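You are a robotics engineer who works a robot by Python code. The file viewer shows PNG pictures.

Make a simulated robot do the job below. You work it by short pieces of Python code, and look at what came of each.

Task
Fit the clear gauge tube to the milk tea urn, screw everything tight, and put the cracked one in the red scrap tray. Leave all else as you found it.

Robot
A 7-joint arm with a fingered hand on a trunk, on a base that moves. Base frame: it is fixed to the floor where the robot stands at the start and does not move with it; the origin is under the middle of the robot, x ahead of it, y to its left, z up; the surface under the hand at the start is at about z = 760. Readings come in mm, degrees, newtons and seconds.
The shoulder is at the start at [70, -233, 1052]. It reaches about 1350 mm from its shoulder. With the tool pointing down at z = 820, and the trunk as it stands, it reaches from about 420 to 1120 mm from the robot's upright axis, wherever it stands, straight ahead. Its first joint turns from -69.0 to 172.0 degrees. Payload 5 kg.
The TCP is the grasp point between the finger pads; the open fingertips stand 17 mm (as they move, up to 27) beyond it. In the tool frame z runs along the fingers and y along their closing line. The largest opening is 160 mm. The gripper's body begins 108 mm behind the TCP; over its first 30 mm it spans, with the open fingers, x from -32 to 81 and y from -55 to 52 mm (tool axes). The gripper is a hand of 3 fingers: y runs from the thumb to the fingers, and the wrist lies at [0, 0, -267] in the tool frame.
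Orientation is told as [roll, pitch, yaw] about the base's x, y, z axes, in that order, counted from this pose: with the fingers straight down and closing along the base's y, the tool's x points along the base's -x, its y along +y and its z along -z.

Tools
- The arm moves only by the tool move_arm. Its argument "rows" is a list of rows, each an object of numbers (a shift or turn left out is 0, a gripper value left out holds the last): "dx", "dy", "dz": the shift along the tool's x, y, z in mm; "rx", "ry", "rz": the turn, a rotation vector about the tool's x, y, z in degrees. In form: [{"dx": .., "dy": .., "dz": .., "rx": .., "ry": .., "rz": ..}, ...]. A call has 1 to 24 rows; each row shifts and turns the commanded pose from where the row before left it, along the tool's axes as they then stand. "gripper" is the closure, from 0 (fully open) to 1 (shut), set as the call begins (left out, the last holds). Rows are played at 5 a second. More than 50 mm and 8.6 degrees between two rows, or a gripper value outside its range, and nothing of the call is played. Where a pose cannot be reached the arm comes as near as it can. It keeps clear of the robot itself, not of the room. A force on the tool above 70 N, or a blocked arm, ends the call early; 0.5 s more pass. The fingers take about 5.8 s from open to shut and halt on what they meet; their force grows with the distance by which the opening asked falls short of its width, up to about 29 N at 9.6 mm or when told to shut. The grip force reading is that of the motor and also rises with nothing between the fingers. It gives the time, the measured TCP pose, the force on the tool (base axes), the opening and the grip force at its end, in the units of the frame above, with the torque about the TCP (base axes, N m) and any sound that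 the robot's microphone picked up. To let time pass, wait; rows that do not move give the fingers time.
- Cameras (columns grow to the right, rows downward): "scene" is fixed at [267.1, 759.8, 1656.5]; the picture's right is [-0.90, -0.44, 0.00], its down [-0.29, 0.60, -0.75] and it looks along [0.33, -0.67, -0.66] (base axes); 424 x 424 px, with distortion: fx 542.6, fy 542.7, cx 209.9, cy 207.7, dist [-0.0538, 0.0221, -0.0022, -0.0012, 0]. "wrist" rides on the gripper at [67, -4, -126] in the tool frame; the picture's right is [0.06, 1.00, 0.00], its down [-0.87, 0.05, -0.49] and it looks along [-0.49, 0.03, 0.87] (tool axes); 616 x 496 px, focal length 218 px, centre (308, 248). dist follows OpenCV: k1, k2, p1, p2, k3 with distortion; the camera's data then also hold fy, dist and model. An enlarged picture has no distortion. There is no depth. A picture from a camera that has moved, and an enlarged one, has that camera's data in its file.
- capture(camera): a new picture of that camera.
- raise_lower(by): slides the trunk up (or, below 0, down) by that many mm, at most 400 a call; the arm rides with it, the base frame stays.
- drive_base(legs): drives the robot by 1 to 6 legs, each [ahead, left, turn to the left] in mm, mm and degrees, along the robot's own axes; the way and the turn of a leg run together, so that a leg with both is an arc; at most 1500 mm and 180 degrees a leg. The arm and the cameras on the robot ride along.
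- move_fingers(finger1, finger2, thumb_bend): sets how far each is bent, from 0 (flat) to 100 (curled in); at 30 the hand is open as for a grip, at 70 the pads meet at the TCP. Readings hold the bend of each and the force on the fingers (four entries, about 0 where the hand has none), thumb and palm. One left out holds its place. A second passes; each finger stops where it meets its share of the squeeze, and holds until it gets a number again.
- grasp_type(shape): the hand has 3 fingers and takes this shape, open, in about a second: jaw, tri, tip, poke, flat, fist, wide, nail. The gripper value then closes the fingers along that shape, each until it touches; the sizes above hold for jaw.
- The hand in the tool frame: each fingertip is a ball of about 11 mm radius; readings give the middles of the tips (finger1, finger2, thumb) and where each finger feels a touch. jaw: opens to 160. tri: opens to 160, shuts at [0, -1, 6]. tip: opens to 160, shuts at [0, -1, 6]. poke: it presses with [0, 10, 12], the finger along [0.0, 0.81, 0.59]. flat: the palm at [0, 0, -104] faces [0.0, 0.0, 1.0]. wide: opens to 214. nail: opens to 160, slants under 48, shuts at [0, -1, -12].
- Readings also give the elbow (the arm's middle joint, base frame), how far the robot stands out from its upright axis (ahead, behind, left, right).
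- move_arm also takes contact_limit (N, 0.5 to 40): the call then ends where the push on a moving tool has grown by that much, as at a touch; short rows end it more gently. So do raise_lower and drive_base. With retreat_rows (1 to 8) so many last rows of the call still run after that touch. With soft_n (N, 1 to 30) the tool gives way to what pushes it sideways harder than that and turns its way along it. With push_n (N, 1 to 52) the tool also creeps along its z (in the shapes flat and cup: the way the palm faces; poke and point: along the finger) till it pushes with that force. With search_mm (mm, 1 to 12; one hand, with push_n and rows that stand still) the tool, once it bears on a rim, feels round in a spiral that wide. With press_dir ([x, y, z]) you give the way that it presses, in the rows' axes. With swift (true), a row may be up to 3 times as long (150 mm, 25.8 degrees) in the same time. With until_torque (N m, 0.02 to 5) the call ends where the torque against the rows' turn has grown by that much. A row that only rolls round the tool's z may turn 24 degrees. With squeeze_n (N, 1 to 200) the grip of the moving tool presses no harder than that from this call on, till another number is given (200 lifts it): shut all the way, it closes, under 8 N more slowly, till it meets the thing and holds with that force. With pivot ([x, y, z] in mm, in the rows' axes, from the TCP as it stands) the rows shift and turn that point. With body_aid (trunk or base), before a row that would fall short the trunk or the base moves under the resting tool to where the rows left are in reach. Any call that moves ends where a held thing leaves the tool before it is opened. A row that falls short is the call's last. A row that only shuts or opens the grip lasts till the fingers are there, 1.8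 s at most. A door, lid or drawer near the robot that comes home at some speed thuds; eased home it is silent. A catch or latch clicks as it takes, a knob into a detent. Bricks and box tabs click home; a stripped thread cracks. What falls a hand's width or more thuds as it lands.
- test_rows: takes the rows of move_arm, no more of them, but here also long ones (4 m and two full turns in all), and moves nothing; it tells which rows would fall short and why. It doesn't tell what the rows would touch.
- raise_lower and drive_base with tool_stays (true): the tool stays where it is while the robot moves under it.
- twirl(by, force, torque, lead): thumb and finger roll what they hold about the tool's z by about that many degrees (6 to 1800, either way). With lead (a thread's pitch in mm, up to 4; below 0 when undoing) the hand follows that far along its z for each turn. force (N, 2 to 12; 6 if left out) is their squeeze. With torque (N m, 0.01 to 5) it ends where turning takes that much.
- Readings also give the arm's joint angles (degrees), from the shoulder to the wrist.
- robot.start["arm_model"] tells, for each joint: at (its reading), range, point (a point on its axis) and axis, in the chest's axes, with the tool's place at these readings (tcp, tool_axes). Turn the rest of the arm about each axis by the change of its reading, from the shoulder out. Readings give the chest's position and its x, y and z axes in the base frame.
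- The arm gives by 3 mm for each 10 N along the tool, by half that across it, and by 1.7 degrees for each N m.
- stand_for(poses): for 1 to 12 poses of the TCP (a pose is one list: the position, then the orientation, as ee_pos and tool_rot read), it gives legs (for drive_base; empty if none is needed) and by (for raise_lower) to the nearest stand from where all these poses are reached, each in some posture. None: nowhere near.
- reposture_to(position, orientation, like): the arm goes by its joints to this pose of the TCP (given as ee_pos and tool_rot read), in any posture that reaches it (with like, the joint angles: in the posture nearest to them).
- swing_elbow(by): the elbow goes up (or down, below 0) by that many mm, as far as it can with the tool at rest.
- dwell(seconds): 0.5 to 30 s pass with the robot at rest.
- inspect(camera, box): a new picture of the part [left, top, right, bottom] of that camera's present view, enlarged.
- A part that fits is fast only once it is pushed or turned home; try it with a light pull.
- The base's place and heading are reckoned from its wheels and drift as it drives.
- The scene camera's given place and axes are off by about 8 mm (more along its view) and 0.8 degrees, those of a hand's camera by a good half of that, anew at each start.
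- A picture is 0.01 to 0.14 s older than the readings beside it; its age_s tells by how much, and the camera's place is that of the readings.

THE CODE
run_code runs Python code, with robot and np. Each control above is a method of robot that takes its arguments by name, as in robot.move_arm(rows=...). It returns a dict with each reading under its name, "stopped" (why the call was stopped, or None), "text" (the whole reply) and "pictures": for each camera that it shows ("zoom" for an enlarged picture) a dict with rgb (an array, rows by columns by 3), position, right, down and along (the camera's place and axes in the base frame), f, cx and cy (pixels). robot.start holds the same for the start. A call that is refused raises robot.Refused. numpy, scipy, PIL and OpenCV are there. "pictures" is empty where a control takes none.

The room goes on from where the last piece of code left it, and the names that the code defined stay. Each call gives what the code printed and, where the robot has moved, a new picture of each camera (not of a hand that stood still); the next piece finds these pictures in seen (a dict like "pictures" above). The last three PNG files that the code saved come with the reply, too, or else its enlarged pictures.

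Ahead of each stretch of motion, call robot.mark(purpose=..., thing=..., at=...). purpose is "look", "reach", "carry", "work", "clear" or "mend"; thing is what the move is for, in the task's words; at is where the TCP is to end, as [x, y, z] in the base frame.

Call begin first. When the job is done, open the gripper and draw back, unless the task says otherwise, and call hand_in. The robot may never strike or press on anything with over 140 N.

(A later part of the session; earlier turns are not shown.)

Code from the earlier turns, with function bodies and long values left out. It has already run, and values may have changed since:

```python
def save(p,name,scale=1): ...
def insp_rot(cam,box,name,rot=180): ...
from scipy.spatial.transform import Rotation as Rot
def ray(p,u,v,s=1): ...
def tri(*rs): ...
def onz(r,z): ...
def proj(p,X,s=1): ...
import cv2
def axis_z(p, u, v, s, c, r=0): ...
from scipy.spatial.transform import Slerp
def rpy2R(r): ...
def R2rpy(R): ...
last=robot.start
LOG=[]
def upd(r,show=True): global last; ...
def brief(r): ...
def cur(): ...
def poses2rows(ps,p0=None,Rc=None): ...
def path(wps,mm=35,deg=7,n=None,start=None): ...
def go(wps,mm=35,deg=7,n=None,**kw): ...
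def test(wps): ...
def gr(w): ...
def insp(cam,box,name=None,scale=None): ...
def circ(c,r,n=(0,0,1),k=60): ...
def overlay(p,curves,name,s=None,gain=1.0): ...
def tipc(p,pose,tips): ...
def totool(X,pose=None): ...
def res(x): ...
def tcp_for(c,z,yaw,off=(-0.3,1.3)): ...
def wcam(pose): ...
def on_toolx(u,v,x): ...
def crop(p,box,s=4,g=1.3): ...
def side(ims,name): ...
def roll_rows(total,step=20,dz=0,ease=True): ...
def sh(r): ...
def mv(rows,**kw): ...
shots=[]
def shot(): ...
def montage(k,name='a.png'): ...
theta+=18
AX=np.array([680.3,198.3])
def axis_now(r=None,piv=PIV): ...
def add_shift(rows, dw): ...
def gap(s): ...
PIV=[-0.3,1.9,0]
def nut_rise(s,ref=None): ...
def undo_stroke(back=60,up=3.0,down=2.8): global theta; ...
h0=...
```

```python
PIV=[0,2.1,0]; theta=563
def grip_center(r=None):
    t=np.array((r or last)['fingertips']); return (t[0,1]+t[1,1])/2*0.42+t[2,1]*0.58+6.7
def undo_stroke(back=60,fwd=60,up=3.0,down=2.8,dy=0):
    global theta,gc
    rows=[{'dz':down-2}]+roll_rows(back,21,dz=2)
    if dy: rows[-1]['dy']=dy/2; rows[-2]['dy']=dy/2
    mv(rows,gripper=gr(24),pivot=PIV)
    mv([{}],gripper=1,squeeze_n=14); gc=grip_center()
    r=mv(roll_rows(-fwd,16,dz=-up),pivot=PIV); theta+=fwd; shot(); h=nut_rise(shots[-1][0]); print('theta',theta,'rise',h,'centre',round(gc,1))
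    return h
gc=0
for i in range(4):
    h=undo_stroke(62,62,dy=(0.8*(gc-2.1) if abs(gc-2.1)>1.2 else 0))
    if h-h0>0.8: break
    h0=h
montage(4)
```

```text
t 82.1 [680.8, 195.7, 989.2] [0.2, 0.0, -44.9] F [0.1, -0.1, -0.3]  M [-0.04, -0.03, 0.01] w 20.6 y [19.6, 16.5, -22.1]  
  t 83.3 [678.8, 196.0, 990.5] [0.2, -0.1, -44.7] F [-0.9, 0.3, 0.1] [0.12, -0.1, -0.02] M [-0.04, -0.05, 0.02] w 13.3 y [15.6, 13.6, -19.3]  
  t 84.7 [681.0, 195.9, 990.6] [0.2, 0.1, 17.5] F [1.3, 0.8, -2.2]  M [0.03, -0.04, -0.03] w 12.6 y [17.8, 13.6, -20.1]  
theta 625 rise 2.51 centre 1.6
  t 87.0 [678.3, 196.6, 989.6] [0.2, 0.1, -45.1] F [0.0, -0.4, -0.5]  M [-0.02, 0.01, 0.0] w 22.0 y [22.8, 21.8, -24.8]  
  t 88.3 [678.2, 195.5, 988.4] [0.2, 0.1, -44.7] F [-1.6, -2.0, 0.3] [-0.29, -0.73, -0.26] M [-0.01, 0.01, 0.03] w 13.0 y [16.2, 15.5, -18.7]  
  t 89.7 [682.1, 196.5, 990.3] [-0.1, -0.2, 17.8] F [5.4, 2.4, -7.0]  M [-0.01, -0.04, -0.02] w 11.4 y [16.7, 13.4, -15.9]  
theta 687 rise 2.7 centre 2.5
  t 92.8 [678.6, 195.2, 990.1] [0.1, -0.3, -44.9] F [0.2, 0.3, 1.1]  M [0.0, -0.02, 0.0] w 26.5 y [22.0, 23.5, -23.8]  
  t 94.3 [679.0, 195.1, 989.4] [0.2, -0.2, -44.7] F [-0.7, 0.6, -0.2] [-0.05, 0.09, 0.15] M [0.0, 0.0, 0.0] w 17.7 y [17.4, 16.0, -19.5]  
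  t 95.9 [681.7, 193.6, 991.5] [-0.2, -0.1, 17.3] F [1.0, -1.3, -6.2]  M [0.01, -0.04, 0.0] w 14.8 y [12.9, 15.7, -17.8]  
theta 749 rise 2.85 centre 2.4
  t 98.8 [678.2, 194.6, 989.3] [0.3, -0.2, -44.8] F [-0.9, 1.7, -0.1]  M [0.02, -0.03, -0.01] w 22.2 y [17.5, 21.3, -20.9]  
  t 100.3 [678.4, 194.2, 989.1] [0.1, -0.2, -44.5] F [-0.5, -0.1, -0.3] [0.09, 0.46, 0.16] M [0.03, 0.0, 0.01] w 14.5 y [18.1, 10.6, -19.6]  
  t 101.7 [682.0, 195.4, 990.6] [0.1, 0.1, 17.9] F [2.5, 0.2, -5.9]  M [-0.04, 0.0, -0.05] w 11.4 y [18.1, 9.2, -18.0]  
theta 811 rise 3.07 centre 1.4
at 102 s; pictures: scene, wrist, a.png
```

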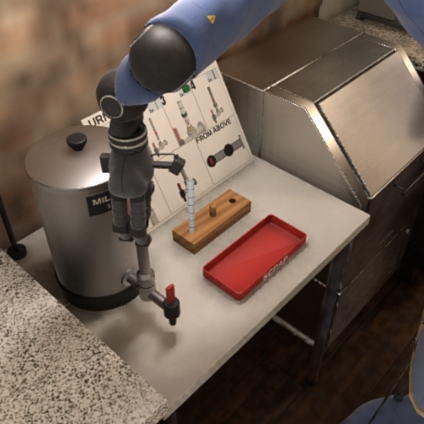

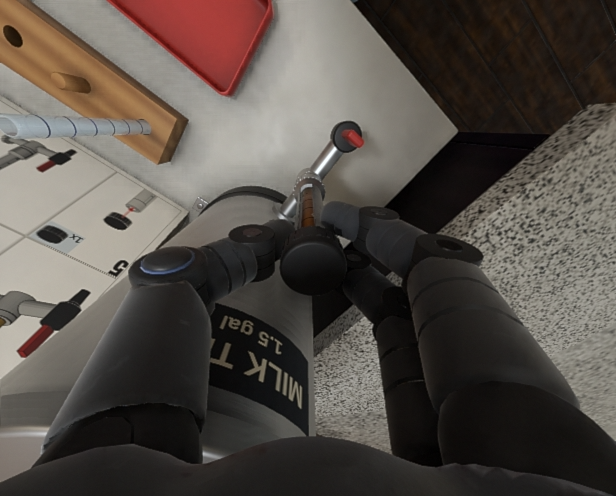

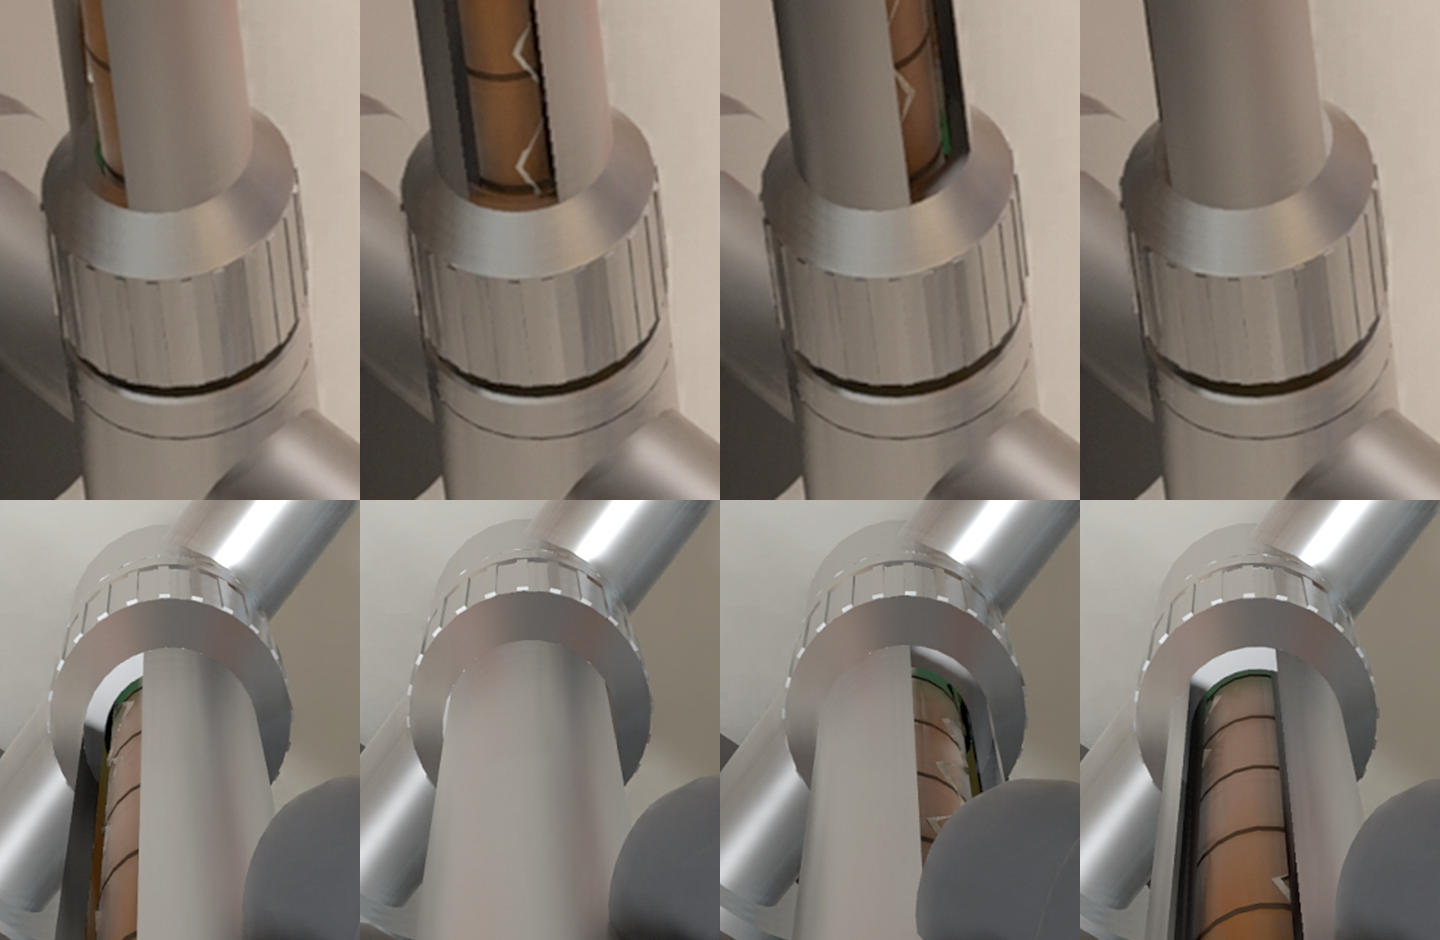

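```python
theta=774; PIV=[0,1.9,0]
def undo_stroke(back=60,fwd=60,up=3.0,down=2.8,dy=0):
    global theta,gc
    mv([{}],gripper=gr(26))
    rows=roll_rows(back,21,dz=down)
    if dy: rows[-1]['dy']=dy/2; rows[-2]['dy']=dy/2
    mv(rows,pivot=PIV)
    mv([{}],gripper=1,squeeze_n=14); gc=grip_center()
    r=mv(roll_rows(-fwd,16,dz=-up),pivot=PIV); theta+=fwd; shot(); h=nut_rise(shots[-1][0]); print('theta',theta,'rise',h,'centre',round(gc,1))
    return h
for bk,fw in [(40,40),(61,61),(61,61),(61,61)]:
    h=undo_stroke(bk,fw,dy=(0.7*(gc-2.1) if abs(gc-2.1)>1.2 else 0))
    if h-h0>0.8: break
    h0=h
montage(4)
```

```text
t 104.3 [681.8, 195.1, 990.1] [0.3, 0.3, 18.0] F [-0.3, 0.1, -0.1] [1.74, 0.45, -0.06] M [0.01, -0.01, 0.01] w 28.4 y [23.0, 25.3, -25.0]  
  t 105.4 [679.9, 193.4, 990.4] [0.3, -0.1, -22.6] F [1.3, 0.0, 0.4]  M [-0.01, -0.03, 0.01] w 28.0 y [23.0, 24.2, -25.0]  
  t 107.1 [680.1, 193.5, 990.1] [0.3, -0.2, -22.3] F [1.3, 0.6, 1.4] [0.26, 0.19, 0.03] M [0.04, -0.01, 0.04] w 16.7 y [18.7, 14.6, -19.4]  
  t 108.4 [683.3, 195.0, 991.9] [0.0, 0.1, 17.5] F [2.2, 1.2, -3.8]  M [0.02, -0.02, -0.03] w 14.4 y [18.7, 14.9, -19.7]  
theta 814 rise 3.21 centre 2.4
  t 110.5 [682.0, 194.9, 991.2] [0.1, 0.2, 17.5] F [0.0, 0.0, 0.2] [0.99, 0.52, -0.15] M [0.0, 0.03, -0.02] w 26.0 y [22.9, 23.1, -24.2]  
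  t 111.7 [678.5, 195.6, 991.3] [0.2, -0.1, -43.7] F [-0.4, -0.4, 0.8]  M [0.01, -0.02, -0.01] w 26.6 y [24.3, 23.1, -24.2]  
  t 113.2 [678.9, 195.1, 990.9] [0.3, 0.0, -43.5] F [1.2, -0.3, 0.3] [0.39, -0.13, 0.23] M [0.04, 0.0, -0.01] w 14.7 y [17.4, 13.4, -19.1]  
  t 114.6 [681.8, 198.0, 991.8] [-0.3, -0.1, 17.4] F [5.4, 4.1, -2.4]  M [-0.02, -0.05, -0.06] w 11.6 y [17.4, 11.2, -16.9]  
theta 875 rise 3.39 centre 2.1
  t 116.8 [681.7, 197.7, 991.4] [-0.3, -0.1, 17.3] F [0.4, 0.1, -0.4] [0.9, 0.72, -0.09] M [0.0, -0.01, 0.04] w 25.3 y [24.9, 24.0, -24.8]  
  t 118.1 [680.3, 196.4, 992.7] [0.2, 0.1, -43.6] F [0.8, 0.5, -0.1]  M [-0.04, -0.01, 0.02] w 25.5 y [24.9, 24.0, -24.8]  
  t 119.3 [678.1, 195.0, 991.7] [-0.1, -0.3, -43.6] F [-1.6, -0.3, 0.3] [-0.14, 0.22, 0.6] M [0.03, 0.04, -0.01] w 11.9 y [17.8, 14.6, -19.2]  
  t 120.7 [681.5, 195.1, 992.6] [0.0, -0.2, 17.5] F [3.0, 0.1, -4.2]  M [0.0, -0.01, -0.04] w 11.7 y [16.7, 14.6, -18.1]  
theta 936 rise 3.68 centre 2.4
  t 122.2 [681.3, 194.6, 992.6] [0.1, -0.2, 17.5] F [0.6, -0.4, -1.0] [0.83, 0.62, -0.63] M [-0.05, 0.03, 0.02] w 24.5 y [24.0, 23.6, -25.1]  
  t 123.5 [679.0, 194.8, 990.7] [0.4, -0.2, -43.7] F [-0.3, 0.0, 0.0]  M [0.0, -0.01, 0.01] w 24.5 y [24.0, 23.6, -25.1]  
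  t 125.0 [678.9, 195.8, 990.8] [0.3, -0.2, -43.5] F [0.7, 1.1, 1.1] [-0.02, 0.21, 0.08] M [-0.01, 0.01, 0.0] w 12.7 y [17.7, 11.5, -20.3]  
  t 126.4 [681.8, 195.8, 992.5] [-0.1, 0.1, 17.3] F [-1.0, -0.3, -6.3]  M [0.02, 0.02, 0.0] w 11.4 y [17.7, 8.8, -19.6]  
theta 997 rise 3.93 centre 1.1
at 126 s; pictures: scene, wrist, a.png
```

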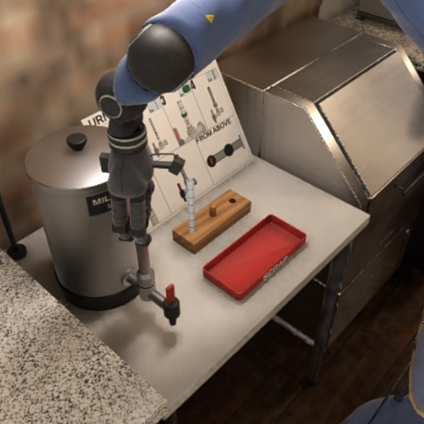

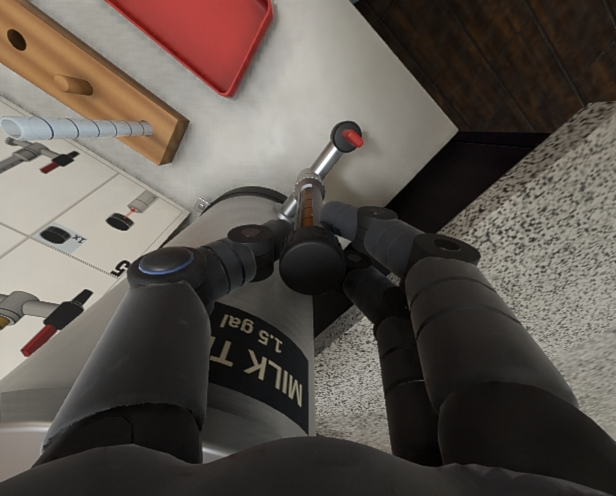

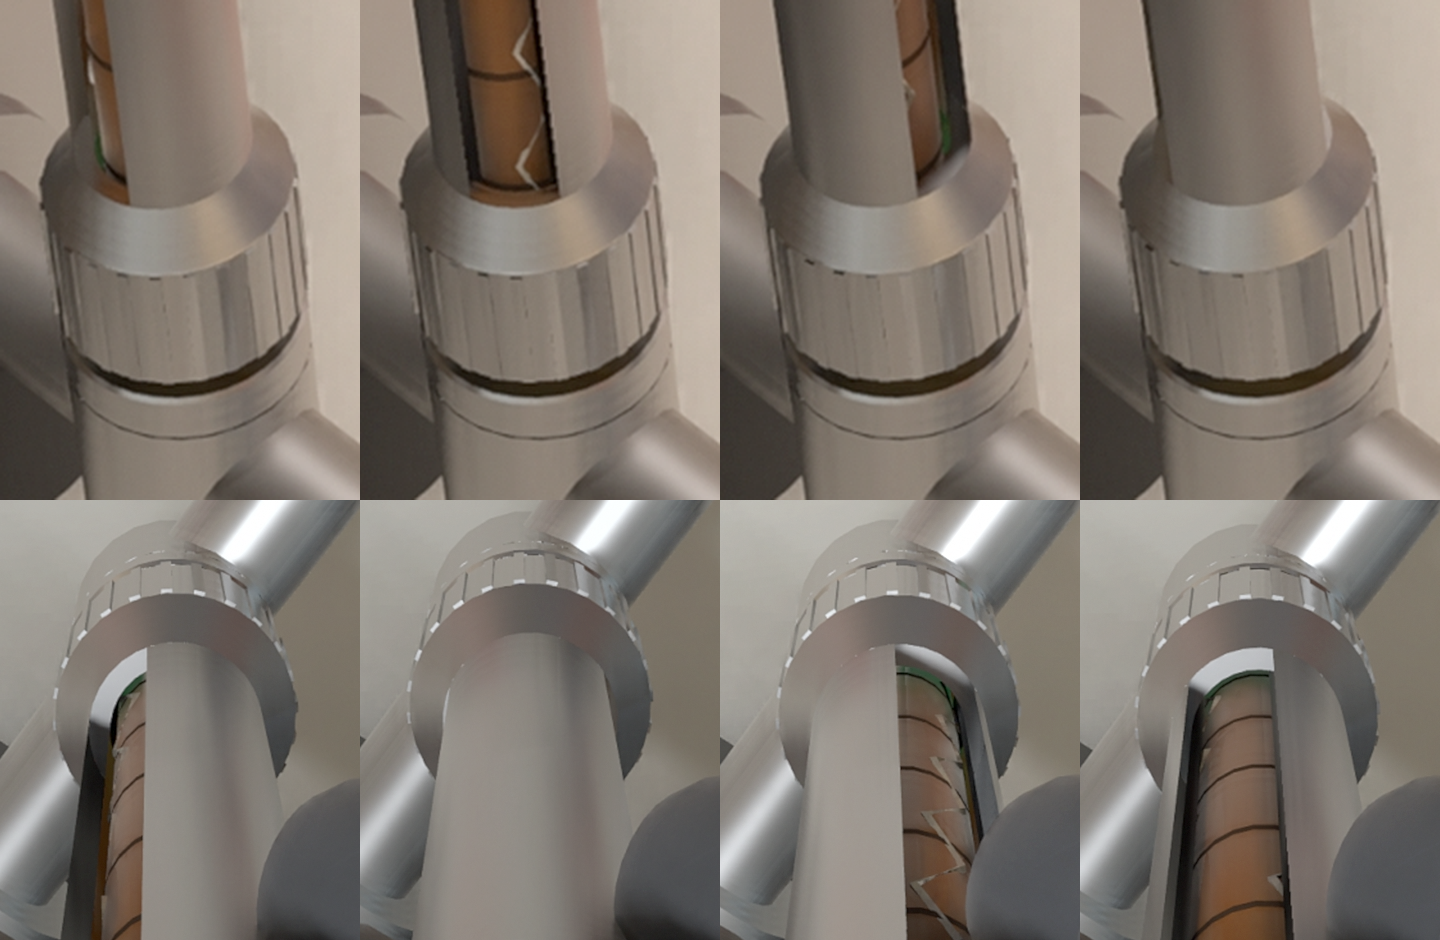

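```python
theta=952; gc=2.1
for i in range(6):
    h=undo_stroke(61,61,down=3.2,dy=(0.7*(gc-2.1) if abs(gc-2.1)>1.4 else 0))
    if h-h0>0.8: break
    h0=h
montage(4)
```

```text
t 128.7 [681.8, 194.5, 991.0] [0.0, 0.1, 17.2] F [0.0, 1.1, -0.1] [0.6, 0.38, -0.98] M [-0.03, 0.01, 0.0] w 25.2 y [24.4, 24.8, -24.9]  
  t 130.2 [678.4, 195.6, 991.4] [-0.2, 0.0, -43.5] F [-0.1, -0.5, 0.3]  M [-0.01, 0.01, 0.02] w 24.5 y [24.4, 23.0, -24.9]  
  t 132.1 [677.9, 195.7, 991.1] [0.0, 0.1, -43.4] F [-1.4, 4.1, 0.0] [-0.45, 0.83, 0.36] M [0.03, -0.02, -0.05] w 10.0 y [14.9, 15.2, -15.7]  
  t 133.5 [681.4, 196.1, 992.9] [-0.1, 0.1, 17.4] F [-1.3, 1.3, -8.4]  M [0.01, 0.03, -0.05] w 9.3 y [14.9, 15.8, -14.6]  
theta 1013 rise 4.18 centre 3.9
  t 135.2 [680.0, 194.1, 993.8] [0.0, 0.0, 17.3] F [-0.1, -0.9, -0.4] [0.3, 0.48, -0.99] M [0.03, -0.01, -0.04] w 25.2 y [22.9, 24.8, -25.0]  
  t 136.5 [680.8, 195.8, 992.6] [0.1, -0.1, -43.5] F [0.7, 0.3, 1.1]  M [0.02, -0.01, 0.02] w 25.2 y [22.9, 24.8, -25.0]  
  t 138.0 [680.6, 196.7, 992.8] [0.1, 0.0, -43.2] F [-1.0, -0.8, 0.5] [-0.3, 0.0, 0.11] M [-0.01, 0.04, 0.01] w 13.5 y [13.1, 14.4, -20.7]  
  t 139.4 [682.6, 196.2, 993.1] [-0.3, -0.1, 17.7] F [2.4, -0.2, -5.1]  M [-0.01, -0.02, 0.02] w 12.8 y [12.5, 12.8, -19.1]  
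theta 1074 rise 4.39 centre 0.5
  t 142.2 [682.4, 196.8, 991.8] [-0.2, 0.1, 17.1] F [-0.1, 0.9, 0.1] [0.51, 0.44, -0.17] M [0.04, -0.01, 0.01] w 25.5 y [23.4, 24.8, -24.0]  
  t 143.4 [679.1, 195.9, 991.8] [0.1, -0.2, -43.8] F [-0.1, -0.4, 0.6]  M [0.03, 0.0, 0.02] w 25.5 y [23.4, 24.8, -24.0]  
  t 145.3 [678.2, 195.7, 990.8] [0.0, -0.1, -43.6] F [-1.0, -2.3, 0.0] [0.2, -0.87, 0.22] M [0.01, 0.03, -0.03] w 11.9 y [16.4, 7.8, -19.1]  
  t 146.8 [681.2, 196.5, 994.8] [-0.2, 0.0, 17.4] F [0.2, -0.6, -1.1]  M [0.05, 0.01, 0.04] w 10.4 y [16.4, 7.9, -19.6]  
theta 1135 rise 7.86 centre 0.7
at 147 s; pictures: scene, wrist, a.png
```

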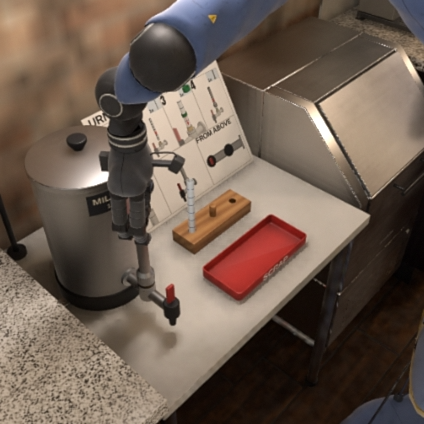

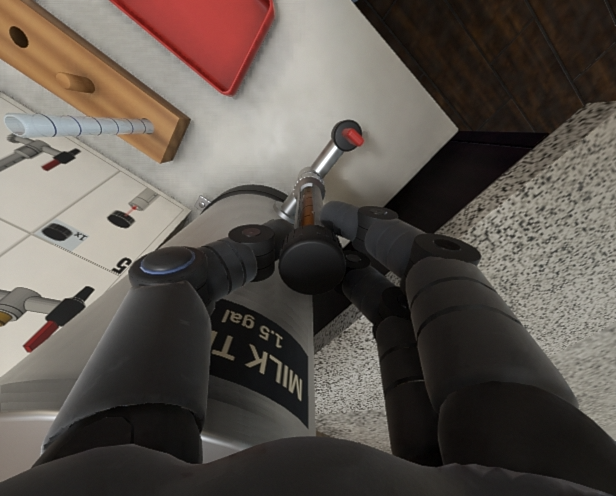

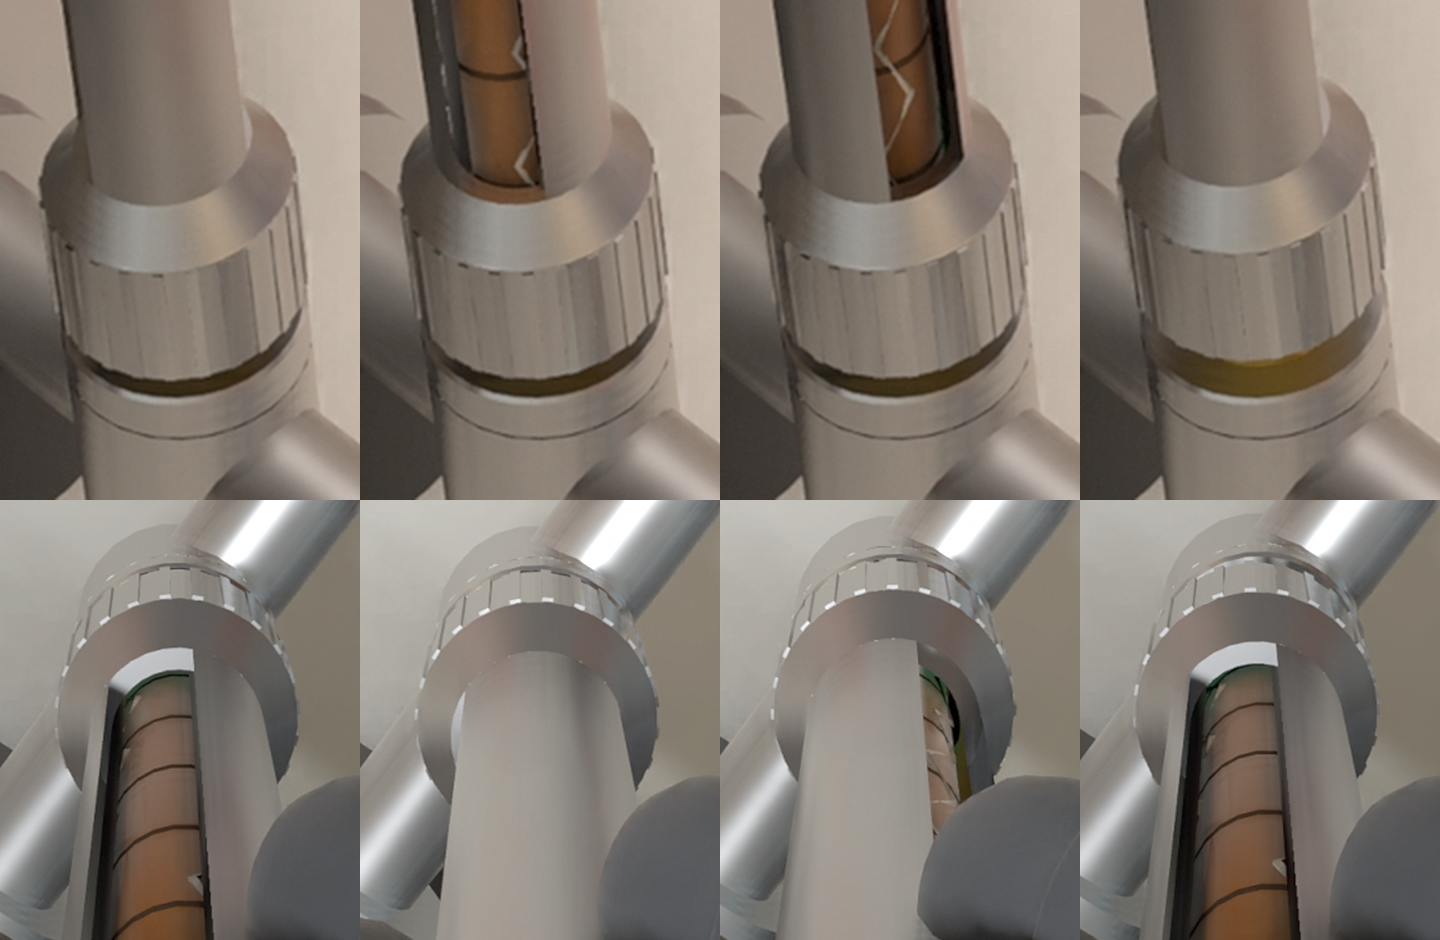

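```python
POFF=cur(); WOFF=shots[-1][1]
robot.mark(purpose='carry',thing='gauge guard',at=[676,-92,930])
mv([{'dz':-3},{'dz':-6},{'dz':-8},{'dz':-8},{'dz':-8},{'dz':-5}],squeeze_n=10,contact_limit=8)
a=insp('scene',[115,245,185,315],'a.png'); b=insp('wrist',[250,150,370,247],'b.png')
```

```text
t 148.8 [679.9, 196.3, 1032.8] [-0.1, -0.1, 17.4] F [-0.1, -0.7, -1.8]  M [-0.01, 0.0, 0.01] w 10.3 y [16.4, 8.7, -18.9]
at 149 s; pictures: scene, wrist, a.png, b.png
```

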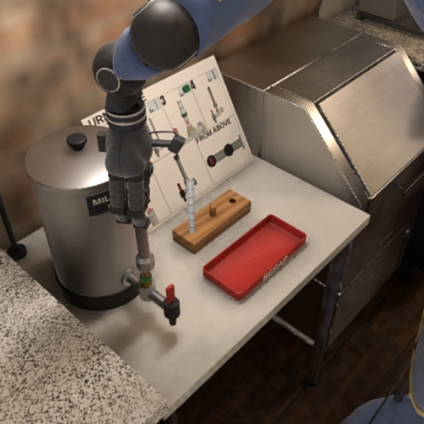

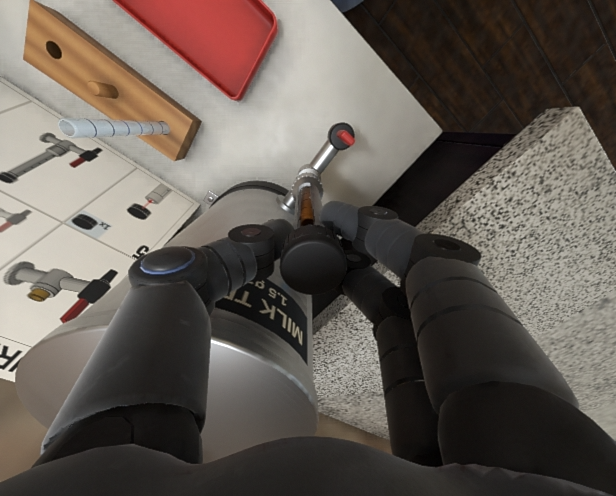

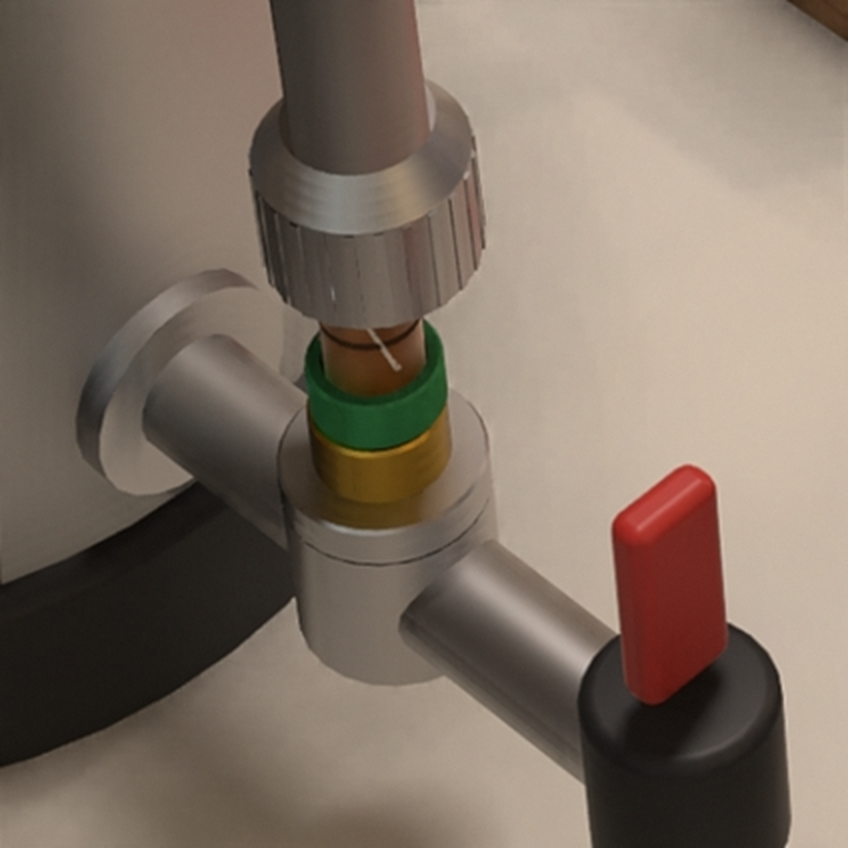

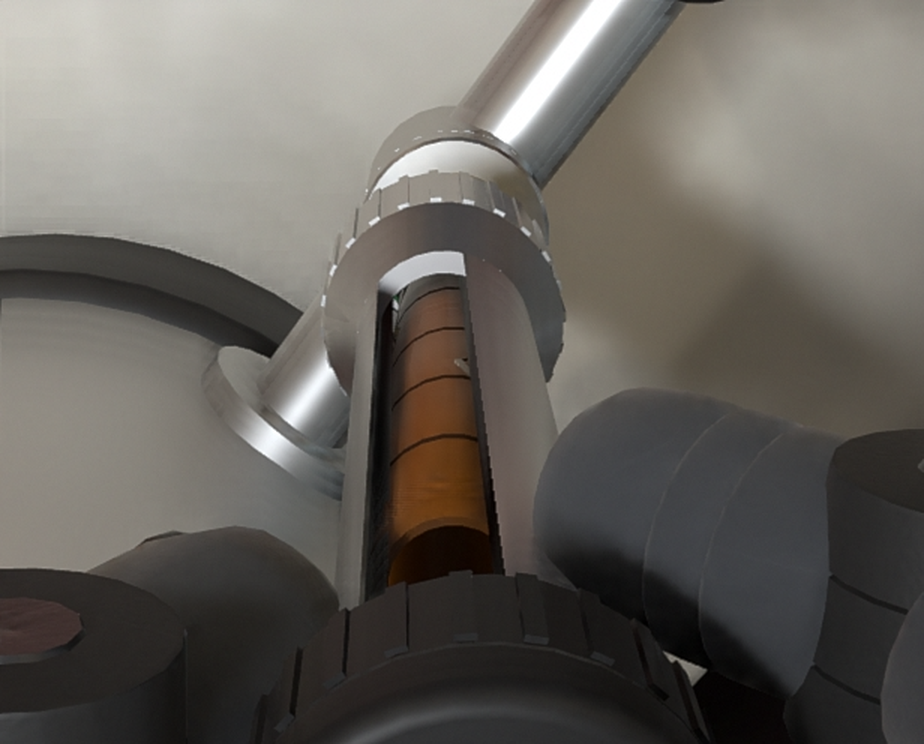

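```python
S_seal0=a
p,R=cur(); x,y=p[:2]
PEG=np.array([676.6,-91.0])
T=tcp_for(PEG,978,40,(1,2))
mv([{'dz':-8},{'dz':-14},{'dz':-18},{'dz':-18},{'dz':-18},{'dz':-18},{'dz':-18},{'dz':-18}]+
   poses2rows(path([([x-4,y-22,1181],[0,0,18]),([668,30,1152],[0,0,28]),([T[0]-1,-75,1098],[0,0,38]),([T[0],T[1],1040],[0,0,40]),(T,[0,0,40])],n=16,start=(p+[0,0,130],R)),p+[0,0,130],R),squeeze_n=14)
a=insp('scene',[180,170,250,240],'a.png'); b=insp('wrist',[250,130,370,227],'b.png'); c=insp('scene',[95,205,195,305],'c.png')
```

```text
t 154.0 [679.0, -93.3, 977.9] [0.1, -0.1, 39.7] F [-0.7, 0.0, -0.3]  M [0.02, 0.0, -0.01] w 9.7 y [16.4, 8.7, -17.9]
at 154 s; pictures: scene, wrist, a.png, b.png, c.png
```

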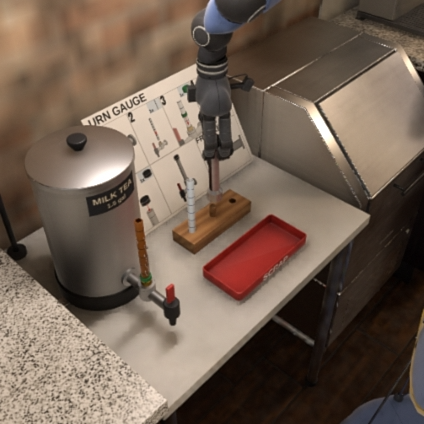

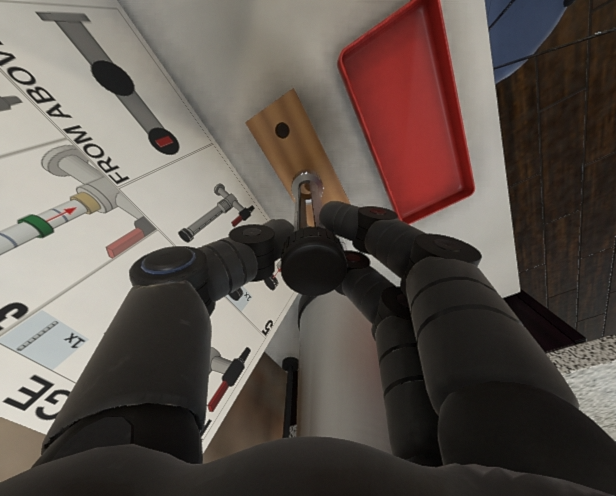

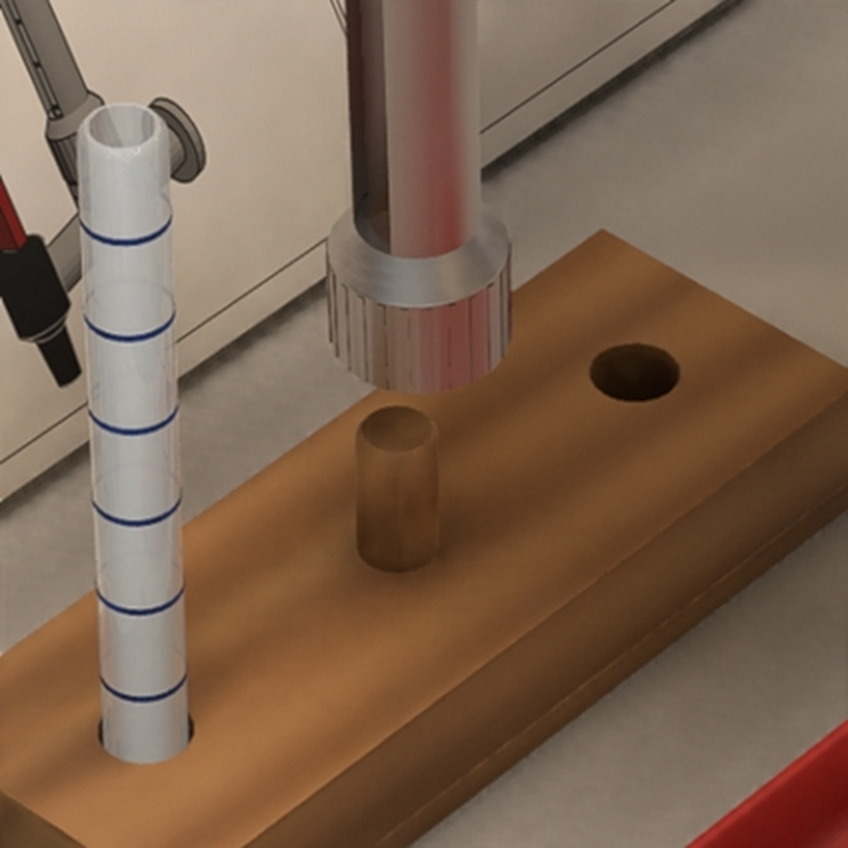

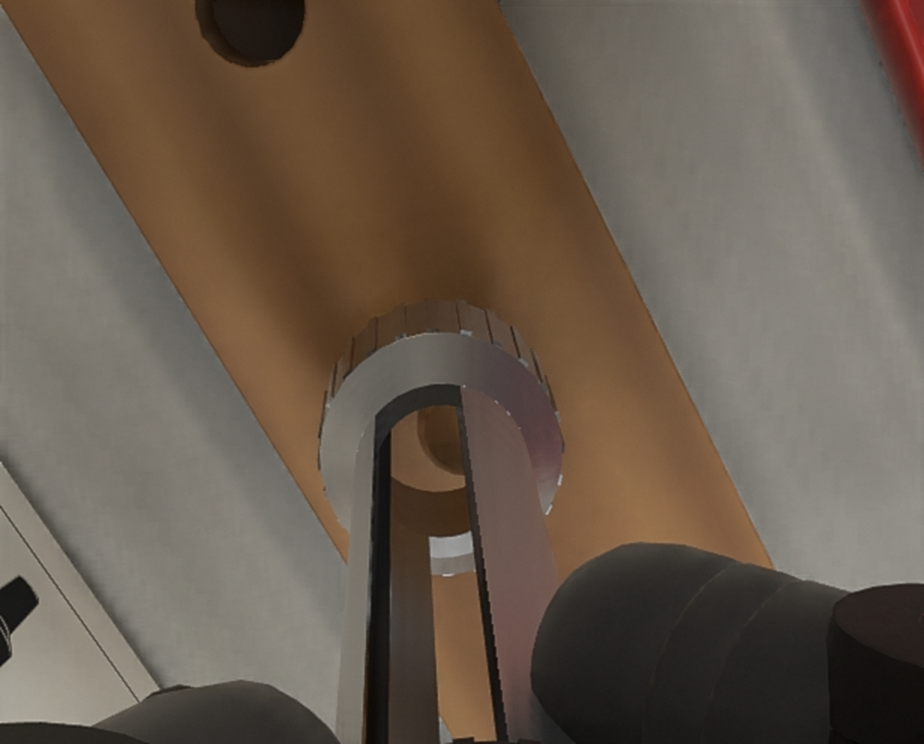

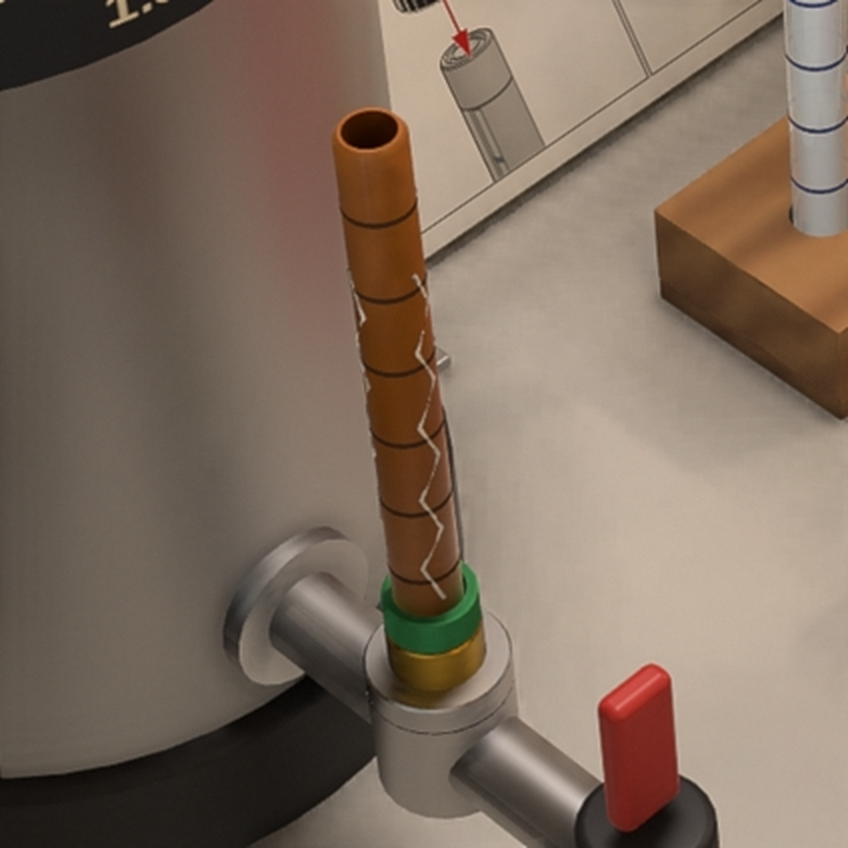

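```python
S_old=c
X,e=tri(ray(a,420,250,2),ray(b,441,455,1.5)); print('nut top ring',X,e,totool(X))
print('peg top scene @824',onz(ray(a,397,429,2),824))
print('hole',tri(ray(a,635,372,2),ray(b,250,7,1.5)))
pk=np.array([675.8,-90.9])
cs=[circ(X,17.5),circ(X-[0,0,23],17.5),circ([*pk,824],7.7),circ([*pk,793],7.7)]
overlay(a,cs,'a.png'); overlay(b,cs,'b.png')
```

```text
nut top ring [675.4 -98.2 863.3] [0.5445267171299469, 0.5445267171299721] [  6.1  -1.7 114.6]
peg top scene @824 [675.8 -90.6 824. ]
hole (array([ 656.5, -158.9,  792.7]), [0.7851212493749127, 0.7851212493748511])
at 154 s; pictures: a.png, b.png
```

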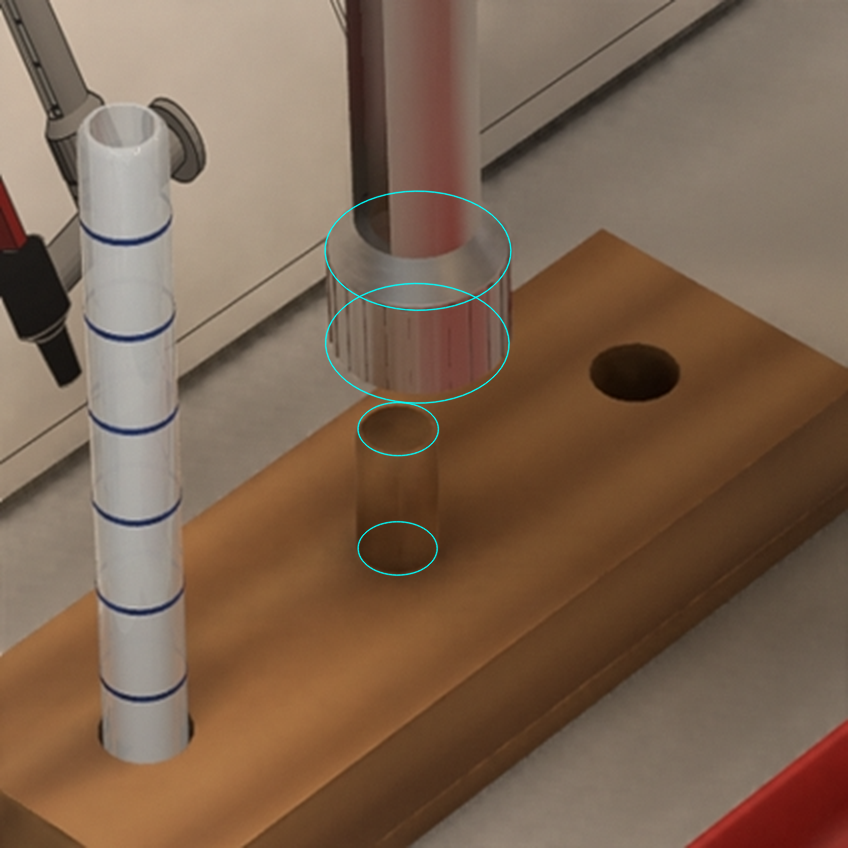

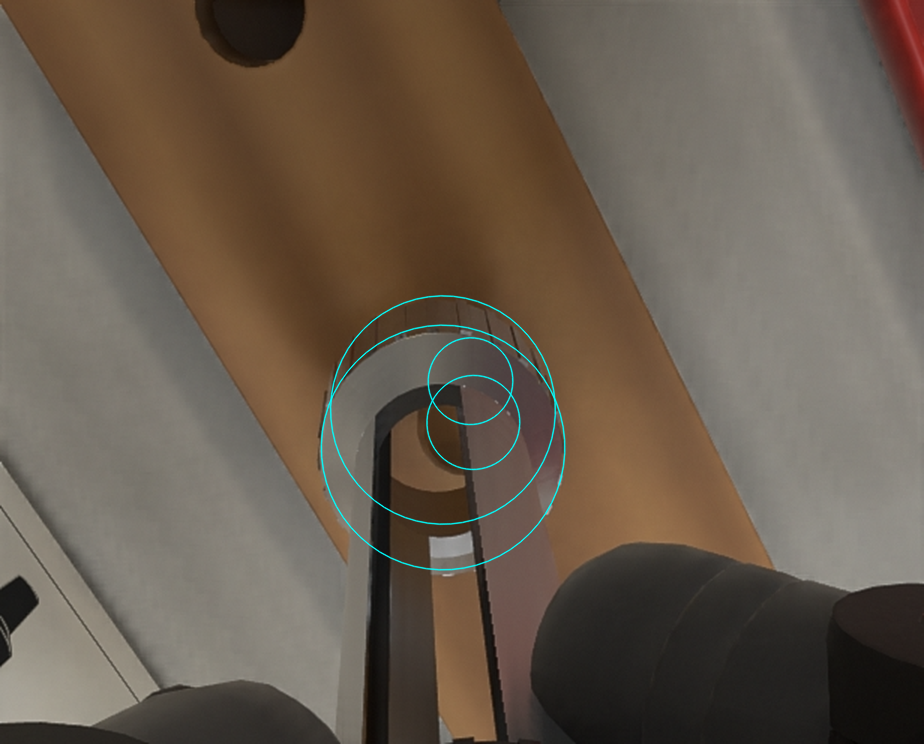

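```python
def tool_pt(p,u,v,s,z):
    o,d=ray(p,u,v,s); P,R=p['pose']; o=R.T@(o-P); d=R.T@d; return o+d*(z-o[2])/d[2]
# centres read from the last montage (crop offset 128; row offset 500)
for k,(u,v) in zip((-4,-3,-2,-1),[(177,729),(537-360,731),(896-720,719),(1258-1080,722)]):
    print(tool_pt(shots[k][1],u+128,v-500,1,109))
print('now',tool_pt(b,441,455,1.5,110),tool_pt(b,441,455,1.5,114))
print('peg',onz(ray(b,466,428,1.5),824),'nut',onz(ray(b,441,455,1.5),866))
for z in (863,866,869): print(onz(ray(a,420,247,2),z))
```

```text
[  0.4   1.2 109. ]
[  1.7   0.2 109. ]
[  2.1  -0.1 109. ]
[  0.9   1.3 109. ]
now [  6.8  -2.  110. ] [  5.8  -1.9 114. ]
peg [677.2 -91.1 824. ] nut [675.4 -98.6 866. ]
[675.3 -99.4 863. ]
[673.8 -96.1 866. ]
[672.2 -92.9 869. ]
at 154 s; pictures: none, as the robot has not moved
```

```python
p,R=cur()
Rn=Rot.from_rotvec([2.9,-0.7,0],degrees=True).as_matrix()@R
rows=poses2rows([(p+[0.2,0.8,-3],Slerp([0,1],Rot.from_matrix([R,Rn]))(0.5).as_matrix()),(p+[0.3,1.6,-8],Rn)]+[(p+[0.3,1.6,-8-5*k],Rn) for k in range(1,9)]+[(p+[0.3,1.6,-48-2*k],Rn) for k in range(1,5)])
mv(rows,contact_limit=3)
a=insp('scene',[180,170,250,240],'a.png'); b=insp('wrist',[250,130,370,227],'b.png')
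overlay(a,[circ([*pk,793],17.5),circ([*pk,816],17.5)],'a.png')
```

```text
t 157.0 [679.1, -91.3, 930.5] [1.7, -2.5, 40.2] F [0.1, -0.6, -0.1]  M [0.01, 0.01, -0.03] w 9.7 y [16.4, 8.7, -17.9] stopped in row 12: the force on the tool changed by as much as was asked; the commanded pose now lies on the row's line, as far along as the tool got 
     ["stopped in row 12: the force on the tool changed by as much as was asked; the commanded pose now lies on the row's line, as far along as the tool got"]
at 157 s; pictures: scene, wrist, b.png, a.png
```

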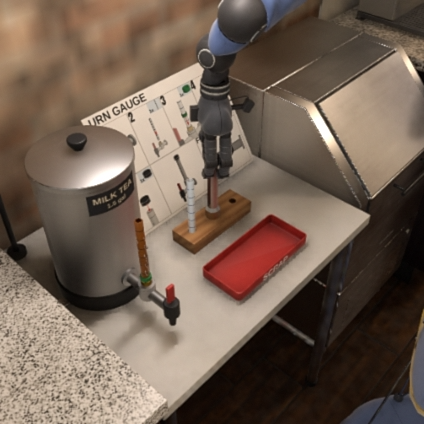

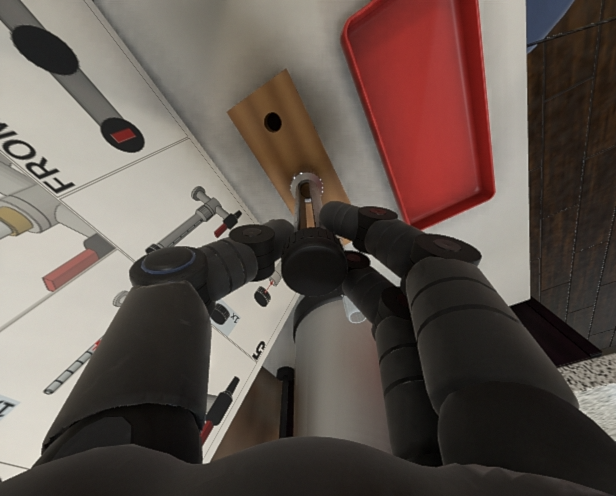

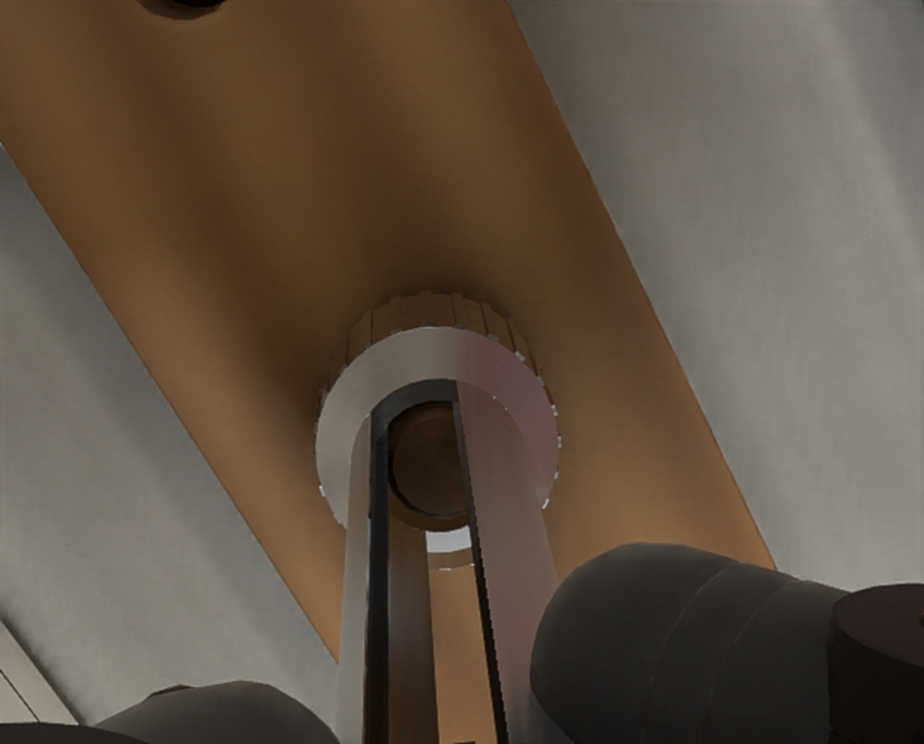

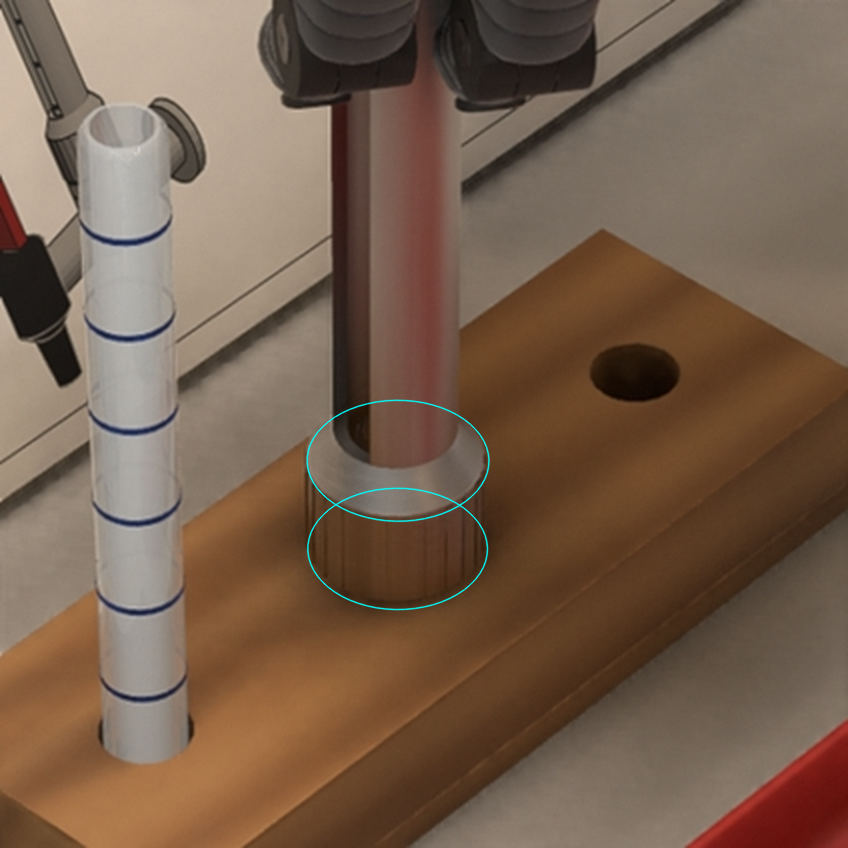

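```python
robot.mark(purpose='clear',thing='gauge guard',at=[679,-91,995])
mv([{}],gripper=gr(44))
OFFT=(0,3.2)
T=tcp_for(AX,1005,-14,OFFT)
robot.mark(purpose='reach',thing='cracked gauge tube',at=T.tolist())
p,R=cur()
go([([p[0],p[1]-1,990],[1,-1.5,38]),([672,-40,1035],[0,0,24]),([668,110,1062],[0,0,-6]),([T[0],T[1],1046],[0,0,-14]),(T,[0,0,-14])],n=22)
a=insp('scene',[100,195,170,265],'a.png'); b=insp('wrist',[240,160,380,273],'b.png'); c=insp('scene',[125,255,170,300],'c.png')
```

```text
t 158.5 [678.7, -91.8, 930.2] [1.7, -2.5, 40.2] F [0.7, -0.3, -0.1] [-0.04, 0.1, 0.47] M [0.01, -0.03, -0.01] w 44.9 y [32.8, 32.3, -34.1]  
t 163.4 pos [681.5, 195.8, 1003.0] rot [0.0, -0.2, -14.0] F [0.0, -0.3, -0.1] M [0.01, 0.0, 0.01] w 44.5 gf 0.0 stop None
   tips [[15.2, 32.8, 6.9], [-15.0, 32.3, 5.8], [0.4, -34.1, 4.9]] ff [0.0, 0.0, 0.0, 0.0, 0.0, 0.0] q [133.2, 0.5, -110.3, 91.3, -69.1, 42.4, 104.9]
    {"joints allow a turn about the tool's z of": [70.0, -230.0]}
at 163 s; pictures: scene, wrist, a.png, b.png, c.png
```

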